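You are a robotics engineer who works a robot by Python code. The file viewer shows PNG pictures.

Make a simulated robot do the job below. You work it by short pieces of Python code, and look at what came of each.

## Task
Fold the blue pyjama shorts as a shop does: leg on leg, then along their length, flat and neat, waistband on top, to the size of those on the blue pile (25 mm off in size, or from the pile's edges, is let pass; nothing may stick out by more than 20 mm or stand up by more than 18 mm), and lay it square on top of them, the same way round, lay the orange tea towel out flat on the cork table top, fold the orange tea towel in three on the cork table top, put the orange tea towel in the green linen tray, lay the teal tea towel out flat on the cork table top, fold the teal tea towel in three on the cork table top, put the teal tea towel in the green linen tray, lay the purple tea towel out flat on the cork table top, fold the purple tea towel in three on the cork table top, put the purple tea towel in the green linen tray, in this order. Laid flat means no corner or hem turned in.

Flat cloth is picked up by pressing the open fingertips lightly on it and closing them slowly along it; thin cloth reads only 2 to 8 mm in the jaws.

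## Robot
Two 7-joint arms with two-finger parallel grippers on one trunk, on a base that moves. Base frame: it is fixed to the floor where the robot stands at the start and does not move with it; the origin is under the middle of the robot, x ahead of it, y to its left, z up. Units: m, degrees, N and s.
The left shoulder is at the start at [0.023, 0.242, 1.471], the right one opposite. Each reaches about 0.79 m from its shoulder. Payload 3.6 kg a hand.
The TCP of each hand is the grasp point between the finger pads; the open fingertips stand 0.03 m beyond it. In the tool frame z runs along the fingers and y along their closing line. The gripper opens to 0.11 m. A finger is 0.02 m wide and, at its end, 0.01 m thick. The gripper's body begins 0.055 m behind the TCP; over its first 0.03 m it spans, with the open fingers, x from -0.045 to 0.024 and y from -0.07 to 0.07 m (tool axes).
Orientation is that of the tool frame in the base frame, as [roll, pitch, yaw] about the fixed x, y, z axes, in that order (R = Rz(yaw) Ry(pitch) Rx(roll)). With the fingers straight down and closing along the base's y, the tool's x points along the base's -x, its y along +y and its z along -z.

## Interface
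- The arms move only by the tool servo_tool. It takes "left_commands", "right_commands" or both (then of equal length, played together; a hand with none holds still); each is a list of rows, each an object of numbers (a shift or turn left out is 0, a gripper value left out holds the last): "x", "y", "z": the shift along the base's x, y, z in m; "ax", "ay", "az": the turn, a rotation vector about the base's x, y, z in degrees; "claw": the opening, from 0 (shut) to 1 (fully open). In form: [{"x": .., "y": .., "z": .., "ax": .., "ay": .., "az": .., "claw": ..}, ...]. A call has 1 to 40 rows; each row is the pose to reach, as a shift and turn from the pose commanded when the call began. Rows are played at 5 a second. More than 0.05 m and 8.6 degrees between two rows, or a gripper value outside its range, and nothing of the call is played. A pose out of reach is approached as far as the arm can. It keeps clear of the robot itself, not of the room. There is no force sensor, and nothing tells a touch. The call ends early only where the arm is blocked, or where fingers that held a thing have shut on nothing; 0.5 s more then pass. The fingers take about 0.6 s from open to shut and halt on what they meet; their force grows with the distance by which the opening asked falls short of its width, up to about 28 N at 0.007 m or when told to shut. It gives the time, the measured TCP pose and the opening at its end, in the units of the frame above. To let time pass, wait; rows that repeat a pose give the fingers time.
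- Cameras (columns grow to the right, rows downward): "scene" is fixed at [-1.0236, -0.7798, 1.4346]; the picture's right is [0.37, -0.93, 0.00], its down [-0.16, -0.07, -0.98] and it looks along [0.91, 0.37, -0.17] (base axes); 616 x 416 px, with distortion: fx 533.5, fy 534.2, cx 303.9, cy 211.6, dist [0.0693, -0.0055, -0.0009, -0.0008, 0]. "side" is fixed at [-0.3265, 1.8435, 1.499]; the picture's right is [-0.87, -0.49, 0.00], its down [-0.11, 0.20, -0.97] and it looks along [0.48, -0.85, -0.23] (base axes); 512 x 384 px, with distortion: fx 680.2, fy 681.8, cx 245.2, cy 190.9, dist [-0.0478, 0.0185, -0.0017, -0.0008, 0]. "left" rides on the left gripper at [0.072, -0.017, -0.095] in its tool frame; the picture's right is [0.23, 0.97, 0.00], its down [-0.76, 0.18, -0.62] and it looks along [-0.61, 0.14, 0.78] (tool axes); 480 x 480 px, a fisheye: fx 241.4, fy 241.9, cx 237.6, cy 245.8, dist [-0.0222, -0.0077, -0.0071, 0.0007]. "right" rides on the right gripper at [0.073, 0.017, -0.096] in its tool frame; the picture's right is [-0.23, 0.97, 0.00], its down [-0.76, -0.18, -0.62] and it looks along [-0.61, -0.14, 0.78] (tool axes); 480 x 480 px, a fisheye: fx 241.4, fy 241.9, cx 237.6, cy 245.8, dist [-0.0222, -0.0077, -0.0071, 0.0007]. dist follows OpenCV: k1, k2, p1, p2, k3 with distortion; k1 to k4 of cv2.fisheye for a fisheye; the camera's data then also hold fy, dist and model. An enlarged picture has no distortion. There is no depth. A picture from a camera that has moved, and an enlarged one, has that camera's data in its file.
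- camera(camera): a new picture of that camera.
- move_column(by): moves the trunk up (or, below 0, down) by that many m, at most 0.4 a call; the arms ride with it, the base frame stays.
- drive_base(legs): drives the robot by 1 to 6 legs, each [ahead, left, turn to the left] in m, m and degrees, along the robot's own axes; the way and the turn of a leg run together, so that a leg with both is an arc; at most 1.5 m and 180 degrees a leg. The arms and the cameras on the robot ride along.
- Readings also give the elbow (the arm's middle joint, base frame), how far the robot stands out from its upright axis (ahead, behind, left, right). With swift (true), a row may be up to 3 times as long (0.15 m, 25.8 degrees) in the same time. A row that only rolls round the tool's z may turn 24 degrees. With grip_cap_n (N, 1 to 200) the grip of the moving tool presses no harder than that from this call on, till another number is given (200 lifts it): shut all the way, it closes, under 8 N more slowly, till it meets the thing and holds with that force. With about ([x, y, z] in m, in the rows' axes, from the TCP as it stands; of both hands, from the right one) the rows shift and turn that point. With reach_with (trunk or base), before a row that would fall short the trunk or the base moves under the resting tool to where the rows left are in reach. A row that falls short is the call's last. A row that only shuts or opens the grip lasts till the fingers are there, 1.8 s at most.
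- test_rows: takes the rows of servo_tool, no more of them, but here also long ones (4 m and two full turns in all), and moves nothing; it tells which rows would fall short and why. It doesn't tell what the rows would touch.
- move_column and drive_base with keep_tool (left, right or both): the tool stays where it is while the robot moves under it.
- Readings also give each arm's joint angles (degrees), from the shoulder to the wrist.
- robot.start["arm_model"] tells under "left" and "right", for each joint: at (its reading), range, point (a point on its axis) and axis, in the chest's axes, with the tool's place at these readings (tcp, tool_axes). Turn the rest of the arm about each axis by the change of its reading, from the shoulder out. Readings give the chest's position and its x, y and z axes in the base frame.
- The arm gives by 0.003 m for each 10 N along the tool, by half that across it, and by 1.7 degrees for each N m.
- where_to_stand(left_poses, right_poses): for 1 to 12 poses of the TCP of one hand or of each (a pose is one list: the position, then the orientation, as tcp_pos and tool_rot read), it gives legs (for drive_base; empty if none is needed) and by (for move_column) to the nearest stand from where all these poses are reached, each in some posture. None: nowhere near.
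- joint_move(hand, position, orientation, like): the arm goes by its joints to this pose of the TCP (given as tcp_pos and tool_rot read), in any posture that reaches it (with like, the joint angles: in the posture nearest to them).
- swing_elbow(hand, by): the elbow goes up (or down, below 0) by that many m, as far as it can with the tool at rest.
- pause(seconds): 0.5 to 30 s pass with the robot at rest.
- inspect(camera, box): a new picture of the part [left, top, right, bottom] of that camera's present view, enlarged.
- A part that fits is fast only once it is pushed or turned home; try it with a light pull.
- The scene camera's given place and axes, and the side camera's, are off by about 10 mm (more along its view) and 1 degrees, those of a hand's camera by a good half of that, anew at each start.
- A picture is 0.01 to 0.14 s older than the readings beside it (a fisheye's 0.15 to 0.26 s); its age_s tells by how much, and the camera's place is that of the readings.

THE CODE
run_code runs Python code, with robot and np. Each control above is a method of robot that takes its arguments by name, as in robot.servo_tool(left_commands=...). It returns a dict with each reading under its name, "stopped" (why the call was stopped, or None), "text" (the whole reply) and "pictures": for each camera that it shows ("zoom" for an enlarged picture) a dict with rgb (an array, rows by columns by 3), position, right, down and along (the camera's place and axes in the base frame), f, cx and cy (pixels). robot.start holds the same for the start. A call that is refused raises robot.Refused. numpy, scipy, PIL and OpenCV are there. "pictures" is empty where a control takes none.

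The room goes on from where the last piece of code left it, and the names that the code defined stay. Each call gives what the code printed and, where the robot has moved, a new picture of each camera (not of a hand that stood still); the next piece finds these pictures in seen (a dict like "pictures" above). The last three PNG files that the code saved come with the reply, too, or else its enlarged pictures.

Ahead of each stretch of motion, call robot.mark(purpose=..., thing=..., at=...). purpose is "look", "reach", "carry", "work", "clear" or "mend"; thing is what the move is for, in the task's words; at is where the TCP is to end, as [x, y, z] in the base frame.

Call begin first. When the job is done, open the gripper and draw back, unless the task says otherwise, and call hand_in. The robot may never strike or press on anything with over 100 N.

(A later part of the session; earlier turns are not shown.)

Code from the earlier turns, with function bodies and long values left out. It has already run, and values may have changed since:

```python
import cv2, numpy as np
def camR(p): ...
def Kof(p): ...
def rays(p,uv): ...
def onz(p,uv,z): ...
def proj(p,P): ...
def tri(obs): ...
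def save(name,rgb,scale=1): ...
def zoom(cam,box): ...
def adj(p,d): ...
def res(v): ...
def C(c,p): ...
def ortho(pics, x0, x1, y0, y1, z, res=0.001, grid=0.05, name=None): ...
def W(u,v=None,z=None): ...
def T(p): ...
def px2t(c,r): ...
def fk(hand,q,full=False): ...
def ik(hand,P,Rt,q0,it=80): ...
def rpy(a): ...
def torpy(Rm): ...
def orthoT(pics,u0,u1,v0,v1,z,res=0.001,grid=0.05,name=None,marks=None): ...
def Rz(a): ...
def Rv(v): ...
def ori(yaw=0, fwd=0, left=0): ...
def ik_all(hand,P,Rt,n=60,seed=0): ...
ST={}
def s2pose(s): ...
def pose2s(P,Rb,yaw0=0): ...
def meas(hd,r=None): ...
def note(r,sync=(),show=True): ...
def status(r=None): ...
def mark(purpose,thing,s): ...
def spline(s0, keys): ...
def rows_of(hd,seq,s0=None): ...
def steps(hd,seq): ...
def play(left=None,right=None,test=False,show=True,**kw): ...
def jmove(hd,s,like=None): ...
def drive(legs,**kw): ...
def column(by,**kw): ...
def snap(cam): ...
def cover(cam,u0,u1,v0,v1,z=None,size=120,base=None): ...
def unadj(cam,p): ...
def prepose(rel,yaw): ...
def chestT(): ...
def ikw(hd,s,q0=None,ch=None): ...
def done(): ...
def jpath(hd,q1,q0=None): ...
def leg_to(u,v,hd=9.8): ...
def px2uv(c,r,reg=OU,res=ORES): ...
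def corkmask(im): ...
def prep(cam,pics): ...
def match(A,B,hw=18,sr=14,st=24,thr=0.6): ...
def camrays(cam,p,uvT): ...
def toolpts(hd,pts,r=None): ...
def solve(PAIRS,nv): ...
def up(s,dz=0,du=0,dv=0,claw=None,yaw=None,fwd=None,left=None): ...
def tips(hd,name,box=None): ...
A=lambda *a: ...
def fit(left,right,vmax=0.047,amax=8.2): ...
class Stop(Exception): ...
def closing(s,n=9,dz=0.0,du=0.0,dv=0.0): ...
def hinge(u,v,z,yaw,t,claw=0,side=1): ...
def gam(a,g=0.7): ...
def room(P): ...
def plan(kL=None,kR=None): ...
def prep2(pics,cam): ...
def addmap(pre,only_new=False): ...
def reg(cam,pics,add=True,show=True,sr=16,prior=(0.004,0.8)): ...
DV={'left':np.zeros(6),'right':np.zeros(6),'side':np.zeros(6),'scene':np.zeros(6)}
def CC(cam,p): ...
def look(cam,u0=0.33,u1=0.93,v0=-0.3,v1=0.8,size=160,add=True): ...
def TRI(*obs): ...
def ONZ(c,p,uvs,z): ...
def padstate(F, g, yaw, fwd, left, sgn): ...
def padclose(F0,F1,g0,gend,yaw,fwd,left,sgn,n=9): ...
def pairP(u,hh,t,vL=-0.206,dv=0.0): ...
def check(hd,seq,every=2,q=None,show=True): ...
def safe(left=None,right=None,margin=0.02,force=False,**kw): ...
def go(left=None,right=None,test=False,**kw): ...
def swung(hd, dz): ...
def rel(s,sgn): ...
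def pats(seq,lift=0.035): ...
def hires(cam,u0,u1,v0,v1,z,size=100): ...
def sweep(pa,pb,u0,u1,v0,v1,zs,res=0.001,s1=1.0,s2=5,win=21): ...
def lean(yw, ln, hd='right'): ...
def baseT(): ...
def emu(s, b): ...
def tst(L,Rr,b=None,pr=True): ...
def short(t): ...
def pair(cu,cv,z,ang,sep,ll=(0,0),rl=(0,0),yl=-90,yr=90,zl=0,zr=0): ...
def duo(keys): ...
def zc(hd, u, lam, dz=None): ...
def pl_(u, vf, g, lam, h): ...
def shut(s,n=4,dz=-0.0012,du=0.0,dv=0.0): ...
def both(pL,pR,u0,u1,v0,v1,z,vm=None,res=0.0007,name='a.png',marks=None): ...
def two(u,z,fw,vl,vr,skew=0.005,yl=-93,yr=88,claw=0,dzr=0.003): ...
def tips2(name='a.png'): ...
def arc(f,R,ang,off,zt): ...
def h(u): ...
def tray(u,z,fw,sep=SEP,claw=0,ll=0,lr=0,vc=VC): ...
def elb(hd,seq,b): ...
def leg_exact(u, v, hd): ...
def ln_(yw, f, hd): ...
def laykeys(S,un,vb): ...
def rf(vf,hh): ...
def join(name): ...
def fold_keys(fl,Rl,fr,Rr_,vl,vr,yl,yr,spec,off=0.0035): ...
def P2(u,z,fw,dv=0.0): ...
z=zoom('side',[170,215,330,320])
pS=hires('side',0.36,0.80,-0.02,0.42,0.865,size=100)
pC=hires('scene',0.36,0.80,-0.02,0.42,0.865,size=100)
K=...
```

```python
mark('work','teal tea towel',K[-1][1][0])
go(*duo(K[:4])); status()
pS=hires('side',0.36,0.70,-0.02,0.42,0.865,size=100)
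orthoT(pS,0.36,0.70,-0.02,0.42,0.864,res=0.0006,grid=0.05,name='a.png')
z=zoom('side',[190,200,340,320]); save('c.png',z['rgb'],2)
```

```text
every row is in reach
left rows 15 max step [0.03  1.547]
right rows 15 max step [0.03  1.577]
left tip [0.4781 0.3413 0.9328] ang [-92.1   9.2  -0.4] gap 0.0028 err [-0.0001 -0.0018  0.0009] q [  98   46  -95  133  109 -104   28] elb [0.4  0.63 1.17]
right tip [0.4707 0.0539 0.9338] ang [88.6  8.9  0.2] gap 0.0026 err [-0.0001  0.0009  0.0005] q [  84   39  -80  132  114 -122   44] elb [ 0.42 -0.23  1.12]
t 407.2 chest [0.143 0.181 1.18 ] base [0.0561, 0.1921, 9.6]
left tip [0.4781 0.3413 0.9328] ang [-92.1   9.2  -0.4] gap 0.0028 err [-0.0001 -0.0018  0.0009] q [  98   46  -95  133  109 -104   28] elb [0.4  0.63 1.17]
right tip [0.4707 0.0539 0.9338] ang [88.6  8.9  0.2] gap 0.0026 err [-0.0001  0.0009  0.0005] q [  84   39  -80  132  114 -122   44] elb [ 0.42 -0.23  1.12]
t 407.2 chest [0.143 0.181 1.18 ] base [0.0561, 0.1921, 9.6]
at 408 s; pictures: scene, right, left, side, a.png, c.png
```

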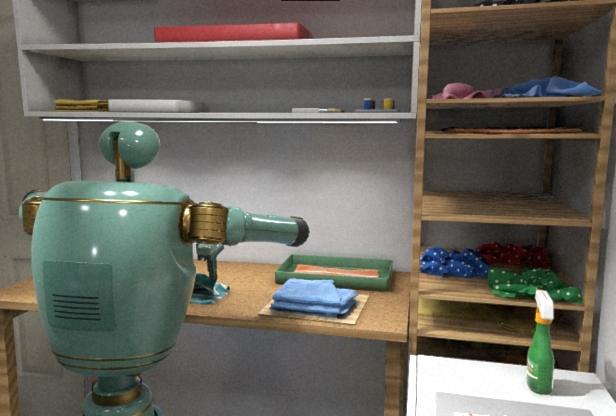

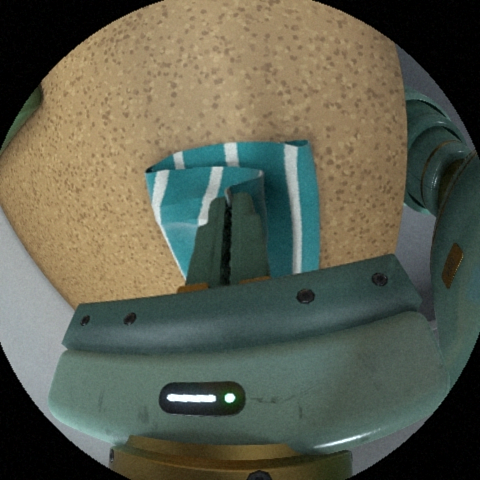

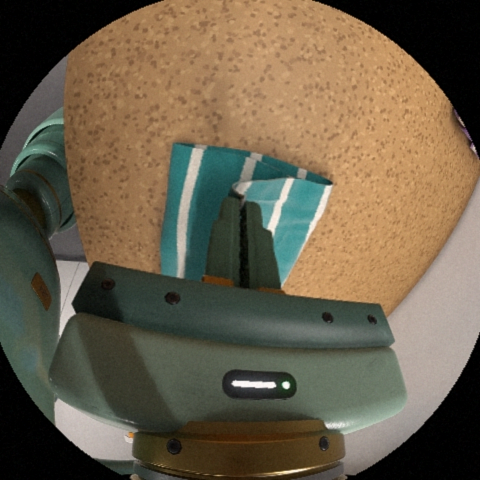

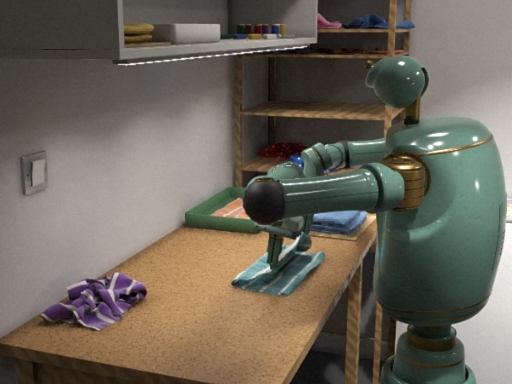

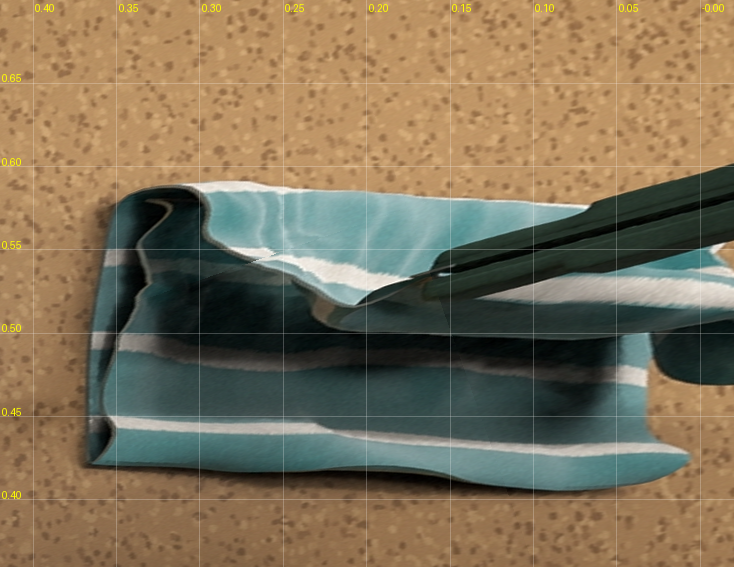

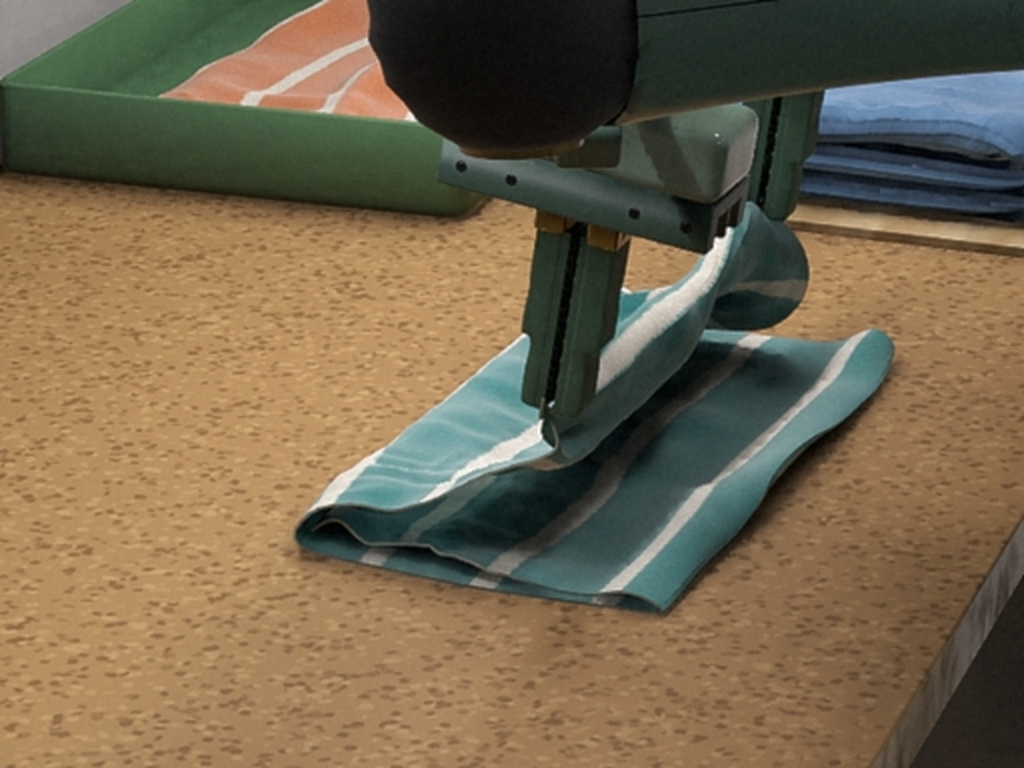

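```python
z=zoom('scene',[170,260,250,320]); save('a.png',gam(z['rgb'],0.7) if 'gam' in globals() else z['rgb'],2)
z=zoom('right',[130,120,330,290]); save('b.png',z['rgb'],2)
z=zoom('left',[150,120,350,290]); save('c.png',z['rgb'],2)
```

```text
at 408 s; pictures: a.png, b.png, c.png
```

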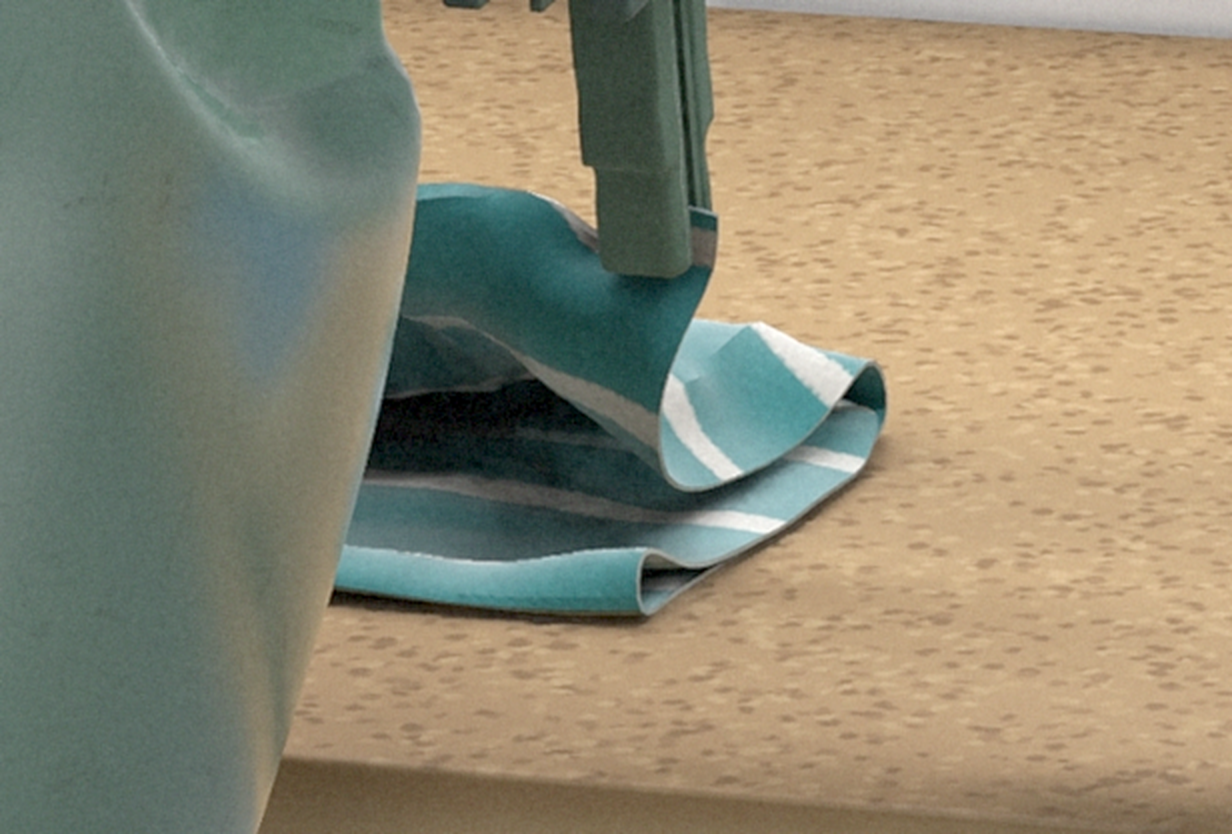

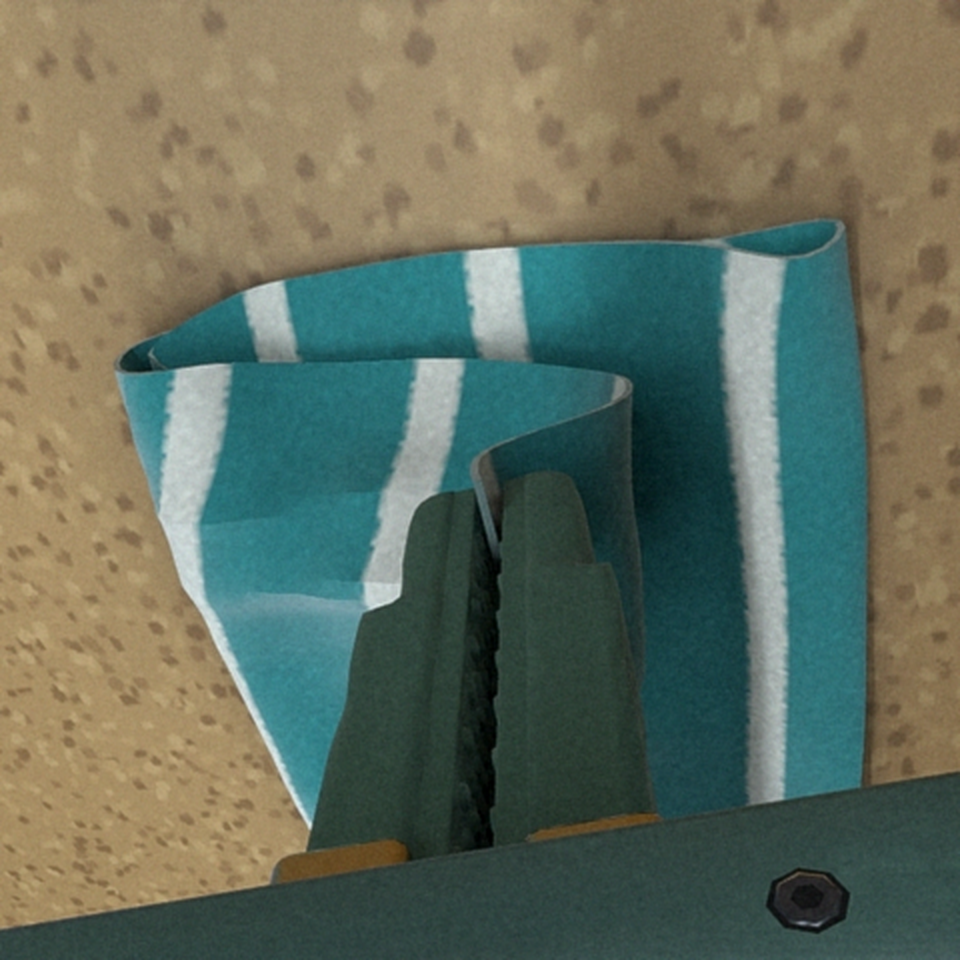

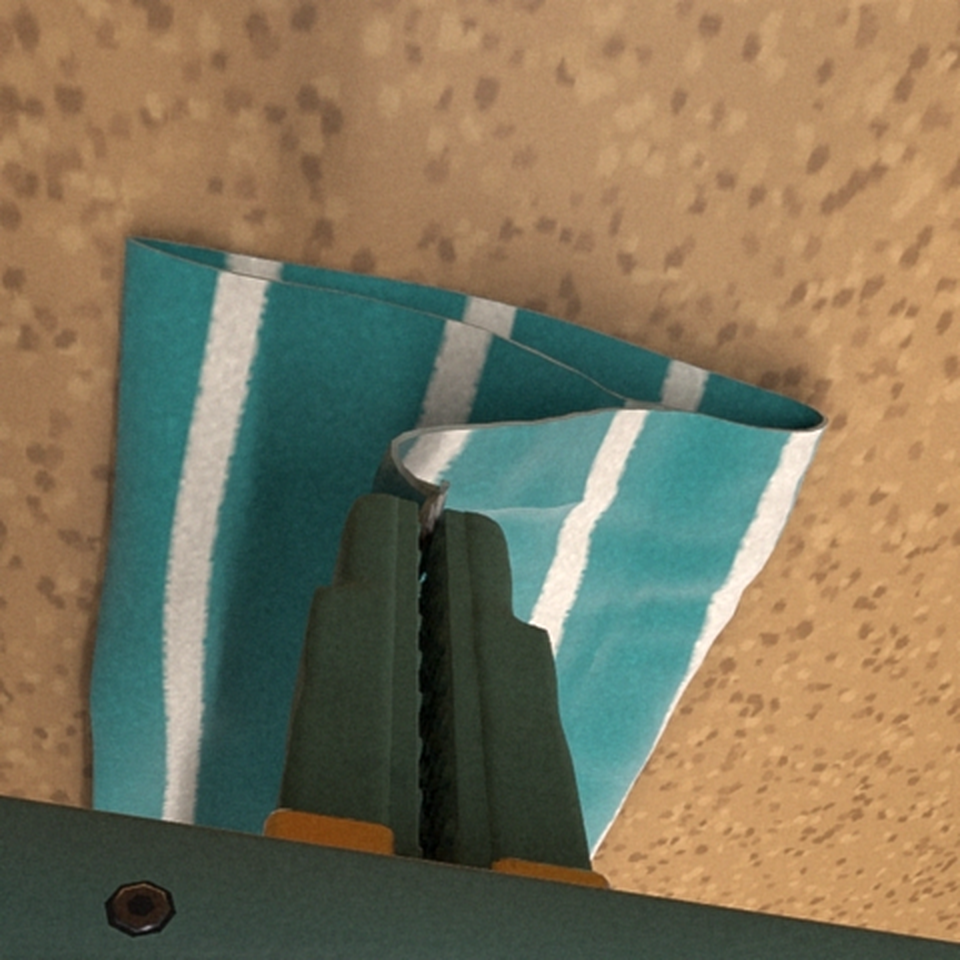

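```python
K2=[(2,(A(0.452,0.346,0.912,-92,10,0,0),A(0.446,0.054,0.914,88,10,0,0))),(3,(A(0.441,0.347,0.877,-92,10,0,0),A(0.436,0.054,0.881,88,10,0,0)))]
mark('work','teal tea towel',K2[-1][1][0])
go(*duo(K2))
z=zoom('scene',[170,260,250,320]); save('a.png',gam(z['rgb'],0.7),2)
z=zoom('side',[215,235,335,315]); save('b.png',z['rgb'],2)
pS=hires('side',0.36,0.70,-0.02,0.42,0.865,size=100)
orthoT(pS,0.36,0.70,-0.02,0.42,0.864,res=0.0006,grid=0.05,name='c.png')
```

```text
every row is in reach
left rows 5 max step [0.017 0.587]
right rows 5 max step [0.016 0.633]
left tip [0.4405 0.3454 0.8781] ang [-92.2   9.8  -0.7] gap 0.0028 err [-0.0005 -0.0016  0.0011] q [  89   48 -100  139   94 -102   33] elb [0.39 0.63 1.13]
right tip [0.4359 0.0549 0.8815] ang [88.1  9.9  0.5] gap 0.0026 err [-0.0001  0.0009  0.0005] q [  74   39  -84  138  102 -121   48] elb [ 0.4  -0.23  1.07]
t 408.9 chest [0.144 0.181 1.18 ] base [0.0561, 0.1921, 9.6]
at 409 s; pictures: scene, right, left, side, a.png, b.png, c.png
```

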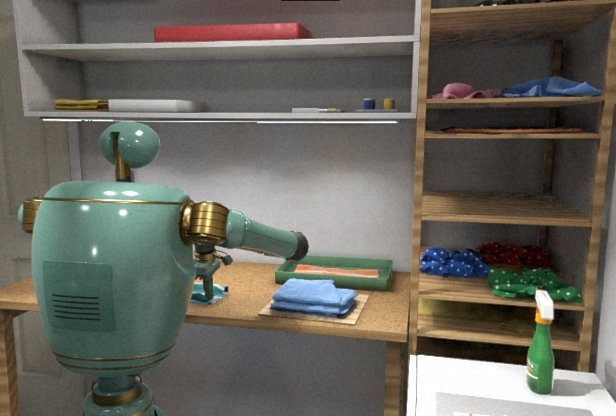

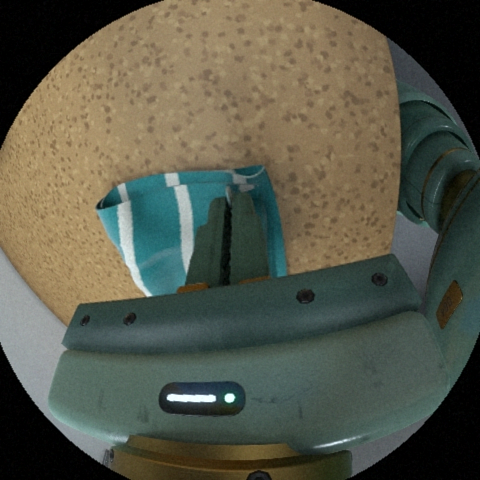

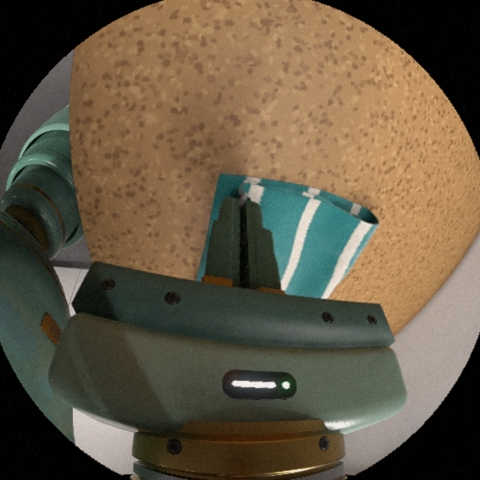

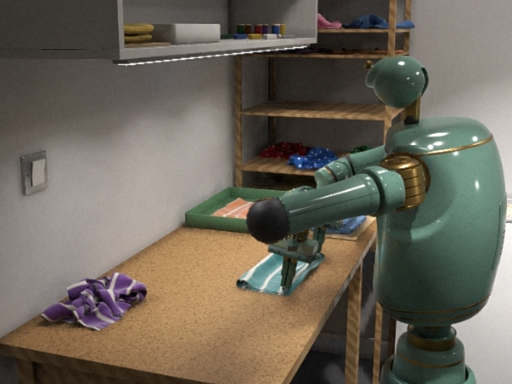

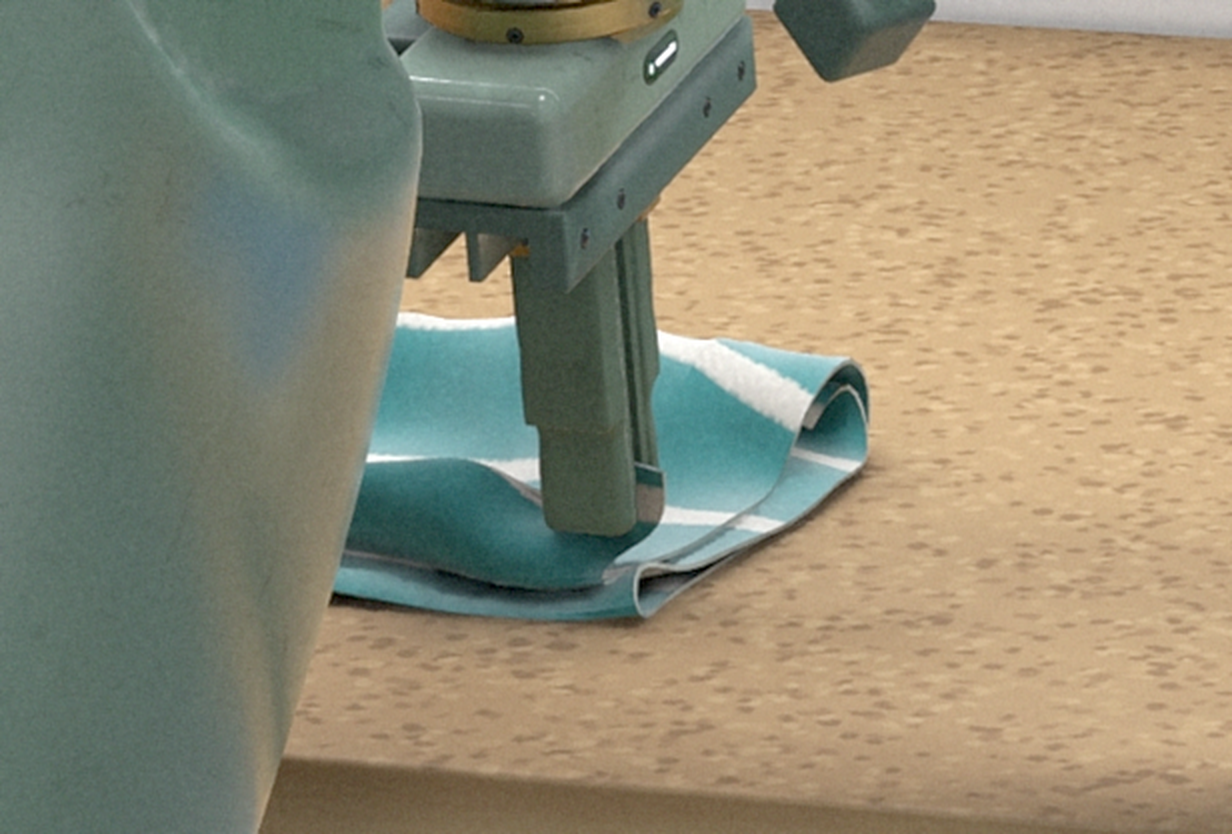

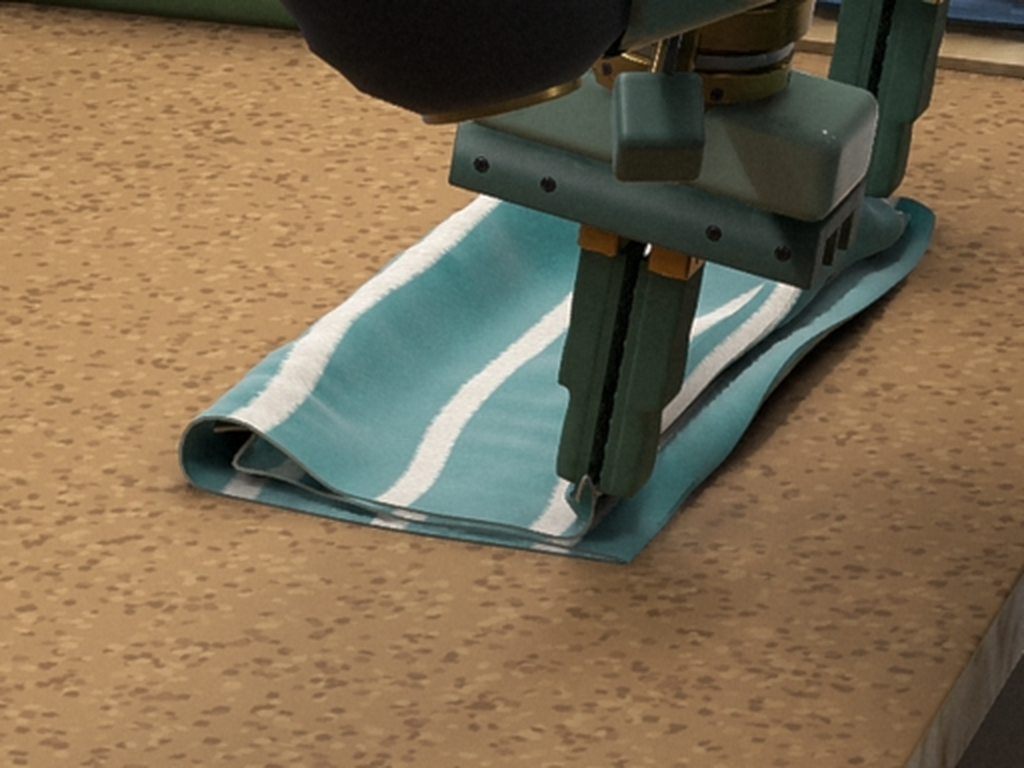

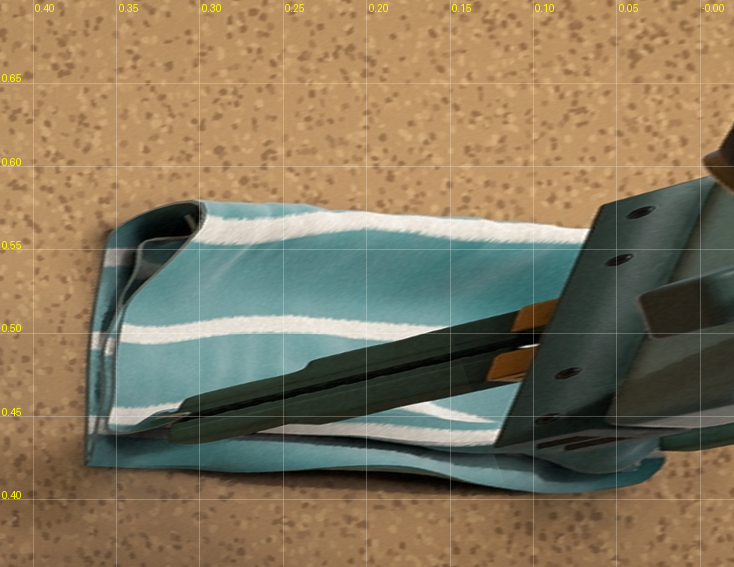

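```python
K3=[(3,(A(0.475,0.345,0.935,-92,8,0,0),A(0.463,0.054,0.940,88,8,0,0))),(4,(A(0.555,0.341,0.980,-92,3,0,0),A(0.545,0.052,0.992,88.5,3,0,0)))]
mark('mend','teal tea towel',K3[-1][1][0])
go(*duo(K3))
z=zoom('scene',[170,250,260,320]); save('a.png',gam(z['rgb'],0.7),2)
z=zoom('side',[205,225,335,315]); save('b.png',z['rgb'],2)
pS=hires('side',0.36,0.70,-0.02,0.42,0.865,size=100)
orthoT(pS,0.36,0.70,-0.02,0.42,0.863,res=0.0006,grid=0.05,name='c.png')
```

```text
every row is in reach
left rows 7 max step [0.029 1.517]
right rows 7 max step [0.03  1.524]
left tip [0.5536 0.3404 0.98  ] ang [-92.1   3.1  -0.3] gap 0.0026 err [-0.0014 -0.0006  0.    ] q [ 104   41  -92  111  126 -108   13] elb [0.42 0.6  1.2 ]
right tip [0.5443 0.0529 0.9924] ang [88.4  2.9  0. ] gap 0.0026 err [-0.0007  0.0009  0.0004] q [  93   34  -76  111  131 -126   31] elb [ 0.43 -0.21  1.15]
t 410.8 chest [0.143 0.181 1.18 ] base [0.0561, 0.1921, 9.6]
at 411 s; pictures: scene, right, left, side, a.png, b.png, c.png
```

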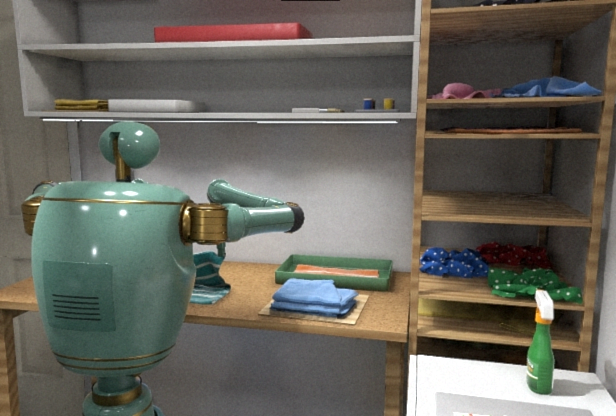

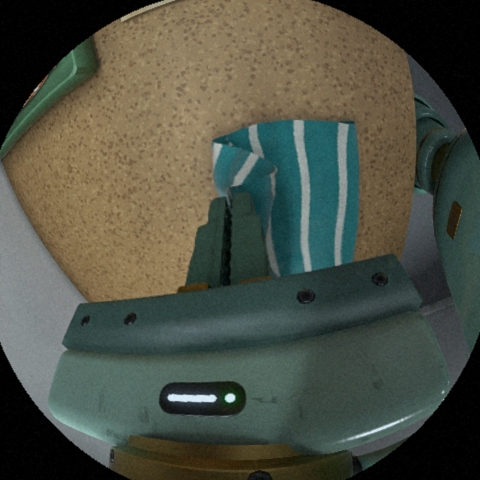

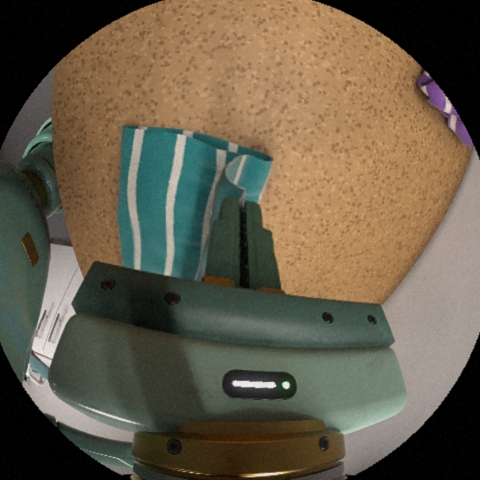

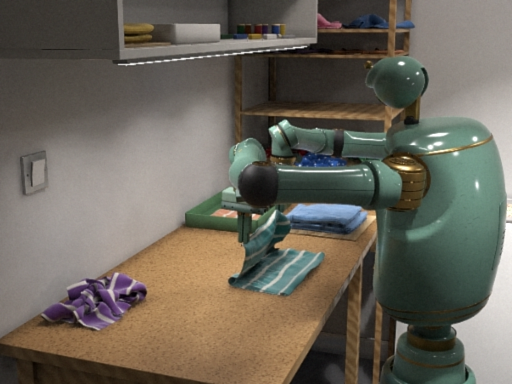

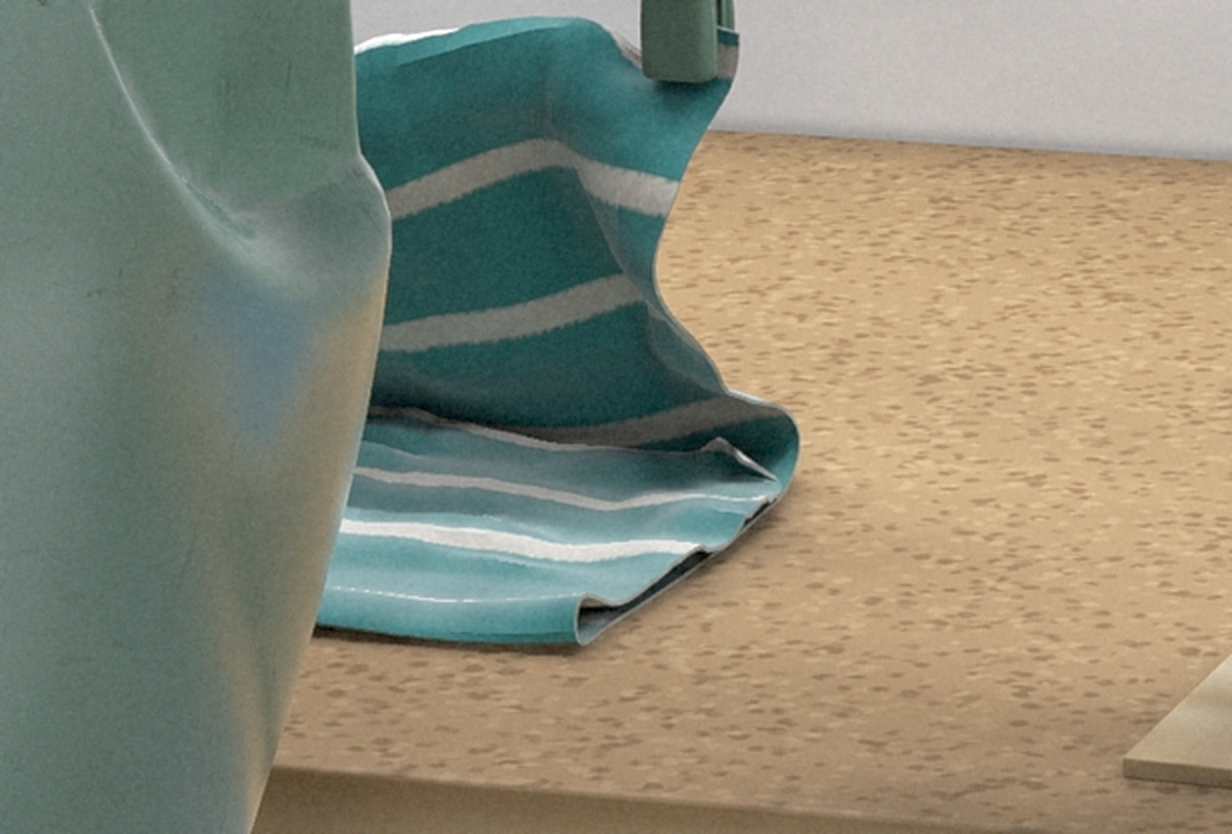

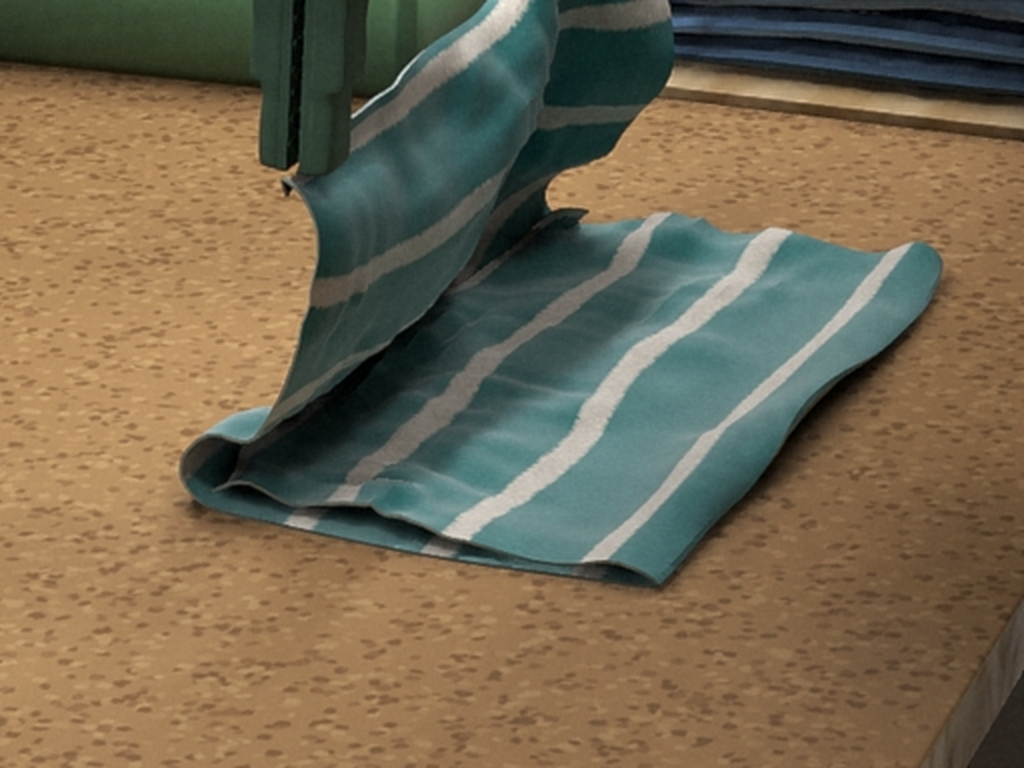

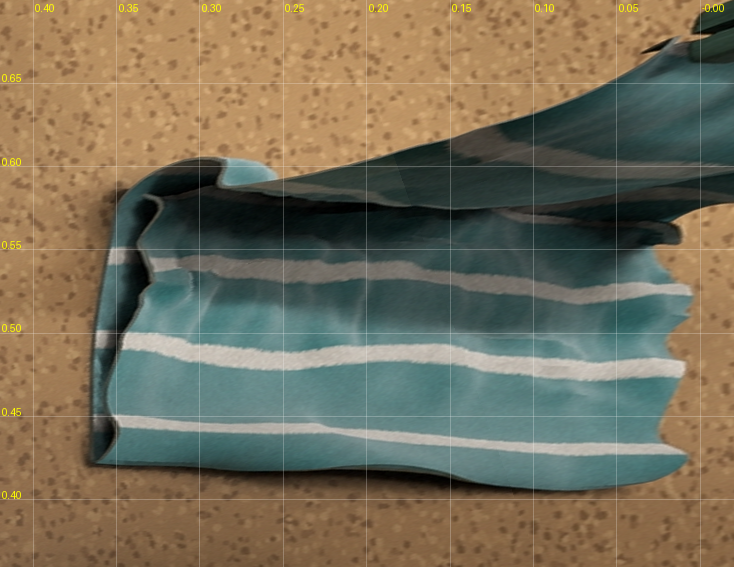

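```python
K4=[(3,(A(0.512,0.345,0.962,-92,7,0,0),A(0.495,0.053,0.970,88,7,0,0))),(2,(A(0.484,0.347,0.930,-92,9,0,0),A(0.462,0.054,0.935,88,9,0,0))),(3,(A(0.466,0.348,0.877,-92,10,0,0),A(0.447,0.054,0.882,88,10,0,0)))]
mark('work','teal tea towel',K4[-1][1][0])
go(*duo(K4))
z=zoom('scene',[170,260,250,320]); save('a.png',gam(z['rgb'],0.7),2)
z=zoom('side',[215,235,335,315]); save('b.png',z['rgb'],2)
pS=hires('side',0.36,0.70,-0.02,0.42,0.865,size=100)
orthoT(pS,0.36,0.70,-0.02,0.42,0.864,res=0.0006,grid=0.05,name='c.png')
```

```text
every row is in reach
left rows 8 max step [0.022 1.504]
right rows 8 max step [0.025 1.519]
left tip [0.4647 0.347  0.8778] ang [-92.    9.8  -0.1] gap 0.0024 err [-0.0013 -0.001   0.0008] q [  90   47  -99  134   95 -100   29] elb [0.39 0.63 1.14]
right tip [0.4467 0.0552 0.8828] ang [88.2 10.   0.3] gap 0.0026 err [-0.0003  0.0012  0.0008] q [  74   39  -83  136  102 -121   46] elb [ 0.4  -0.23  1.07]
t 413.4 chest [0.143 0.182 1.18 ] base [0.0561, 0.1921, 9.6]
at 414 s; pictures: scene, right, left, side, a.png, b.png, c.png
```

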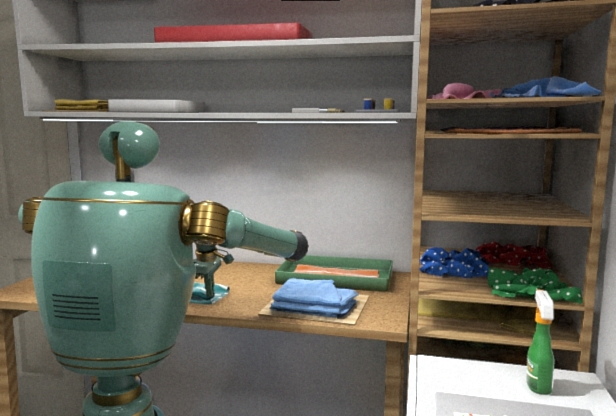

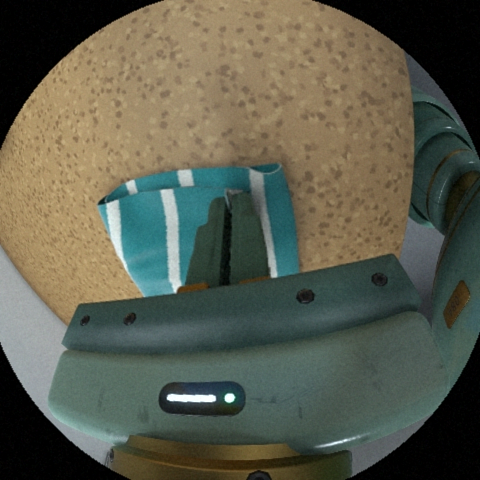

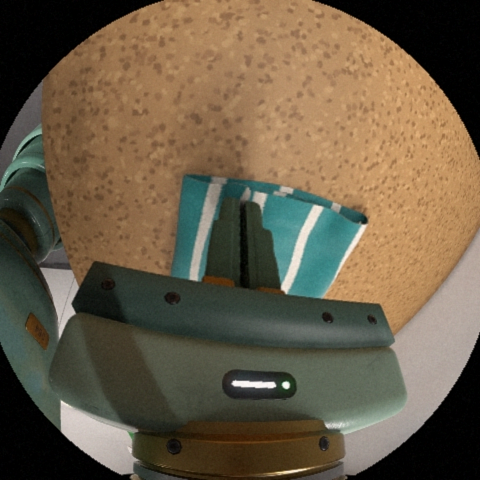

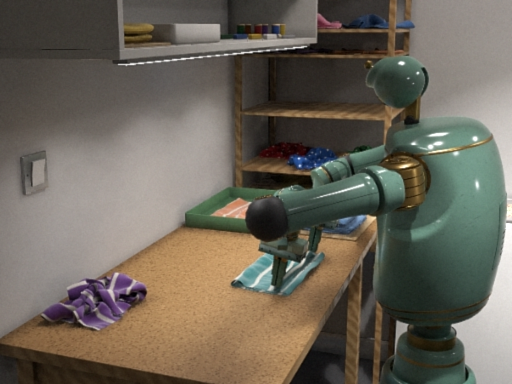

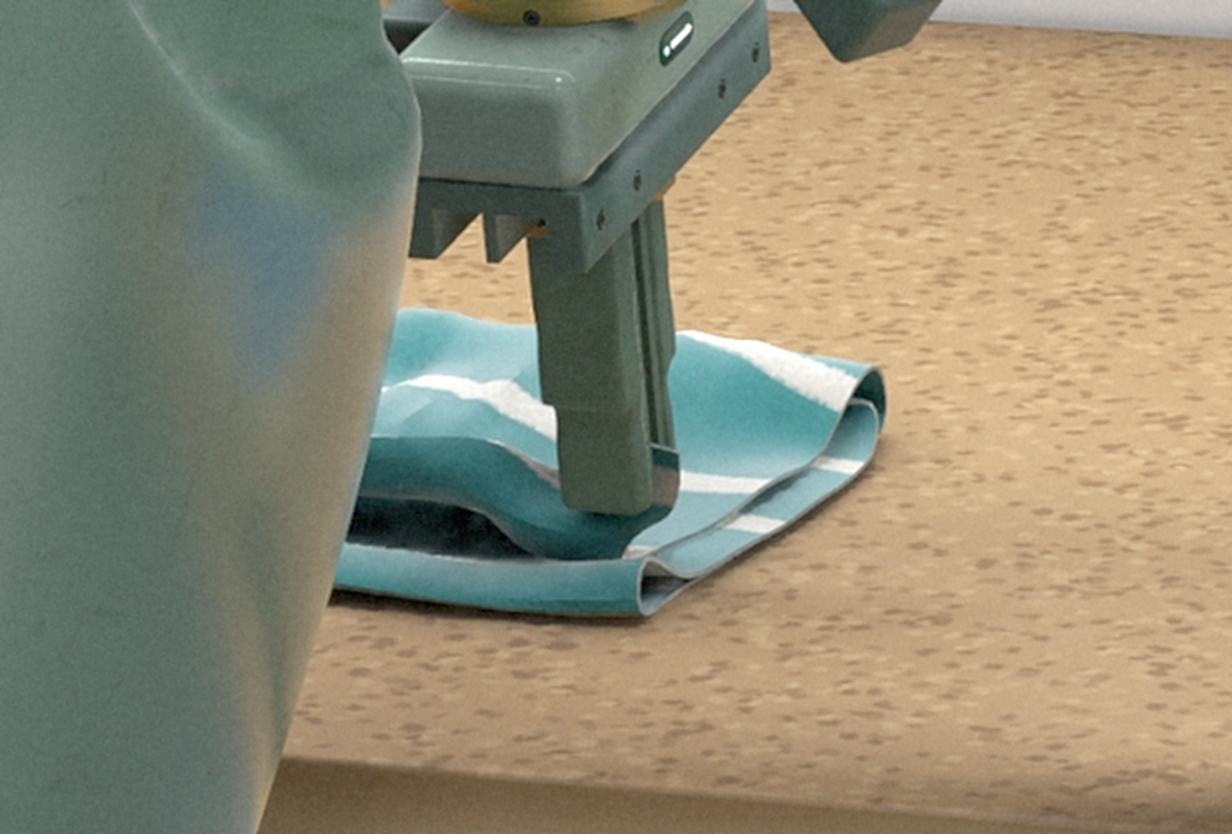

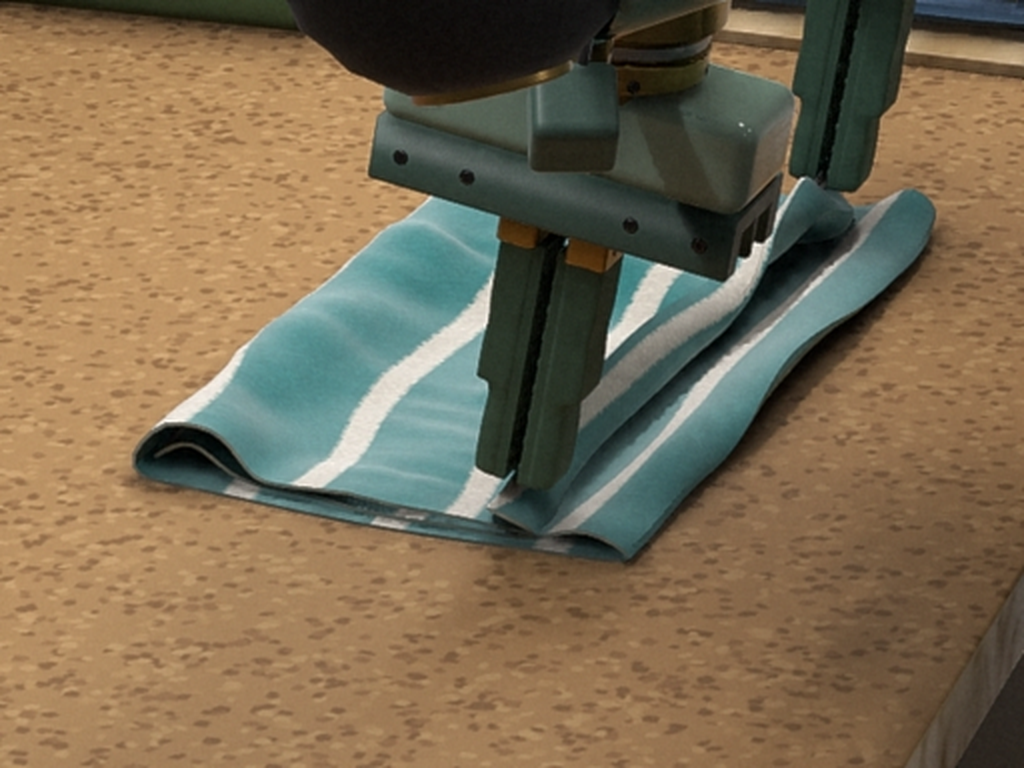

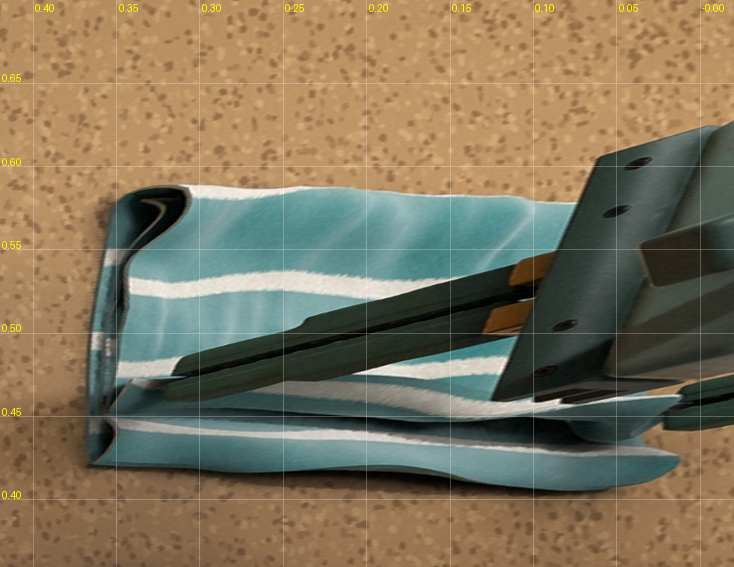

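```python
L0,R0=ST['left'].copy(),ST['right'].copy()
KR=[(2,(up(L0,0,-0.014),up(R0,0,-0.008))),
    (3,(up(L0,-0.001,-0.029,claw=0.28,fwd=7),up(R0,-0.001,-0.022,claw=0.28,fwd=7))),
    (4,(up(L0,-0.004,-0.062,claw=0.28,fwd=0),up(R0,-0.003,-0.055,claw=0.28,fwd=0))),
    (5,(A(0.425,0.330,0.945,-92,2,0,0.45),A(0.415,0.072,0.945,88,2,0,0.45)))]
KR.insert(3,(2,(up(L0,0.025,-0.062,claw=0.33,fwd=0),up(R0,0.025,-0.055,claw=0.33,fwd=0))))
KR[-1]=(3,KR[-1][1])
mark('clear','teal tea towel',KR[-1][1][0])
go(*duo(KR))
z=zoom('scene',[170,260,250,320]); save('a.png',gam(z['rgb'],0.7),2)
z=zoom('side',[215,235,335,315]); save('b.png',z['rgb'],2)
pS=hires('side',0.36,0.70,-0.02,0.42,0.865,size=100)
orthoT(pS,0.36,0.70,-0.02,0.42,0.865,res=0.0006,grid=0.05,name='c.png')
```

```text
every row is in reach
left rows 14 max step [0.02  2.328]
right rows 14 max step [0.019 2.328]
left tip [0.4244 0.3298 0.9448] ang [-91.9   1.9   0.3] gap 0.0496 err [-0.0006 -0.0002 -0.0002] q [ 103   44  -97  138  119 -103   35] elb [0.41 0.62 1.19]
right tip [0.4152 0.0714 0.9449] ang [87.9  2.  -0.1] gap 0.0498 err [ 0.0002 -0.0006 -0.0001] q [  89   35  -83  136  124 -120   54] elb [ 0.43 -0.21  1.13]
t 416.7 chest [0.143 0.181 1.18 ] base [0.0561, 0.1921, 9.6]
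at 417 s; pictures: scene, right, left, side, a.png, b.png, c.png
```

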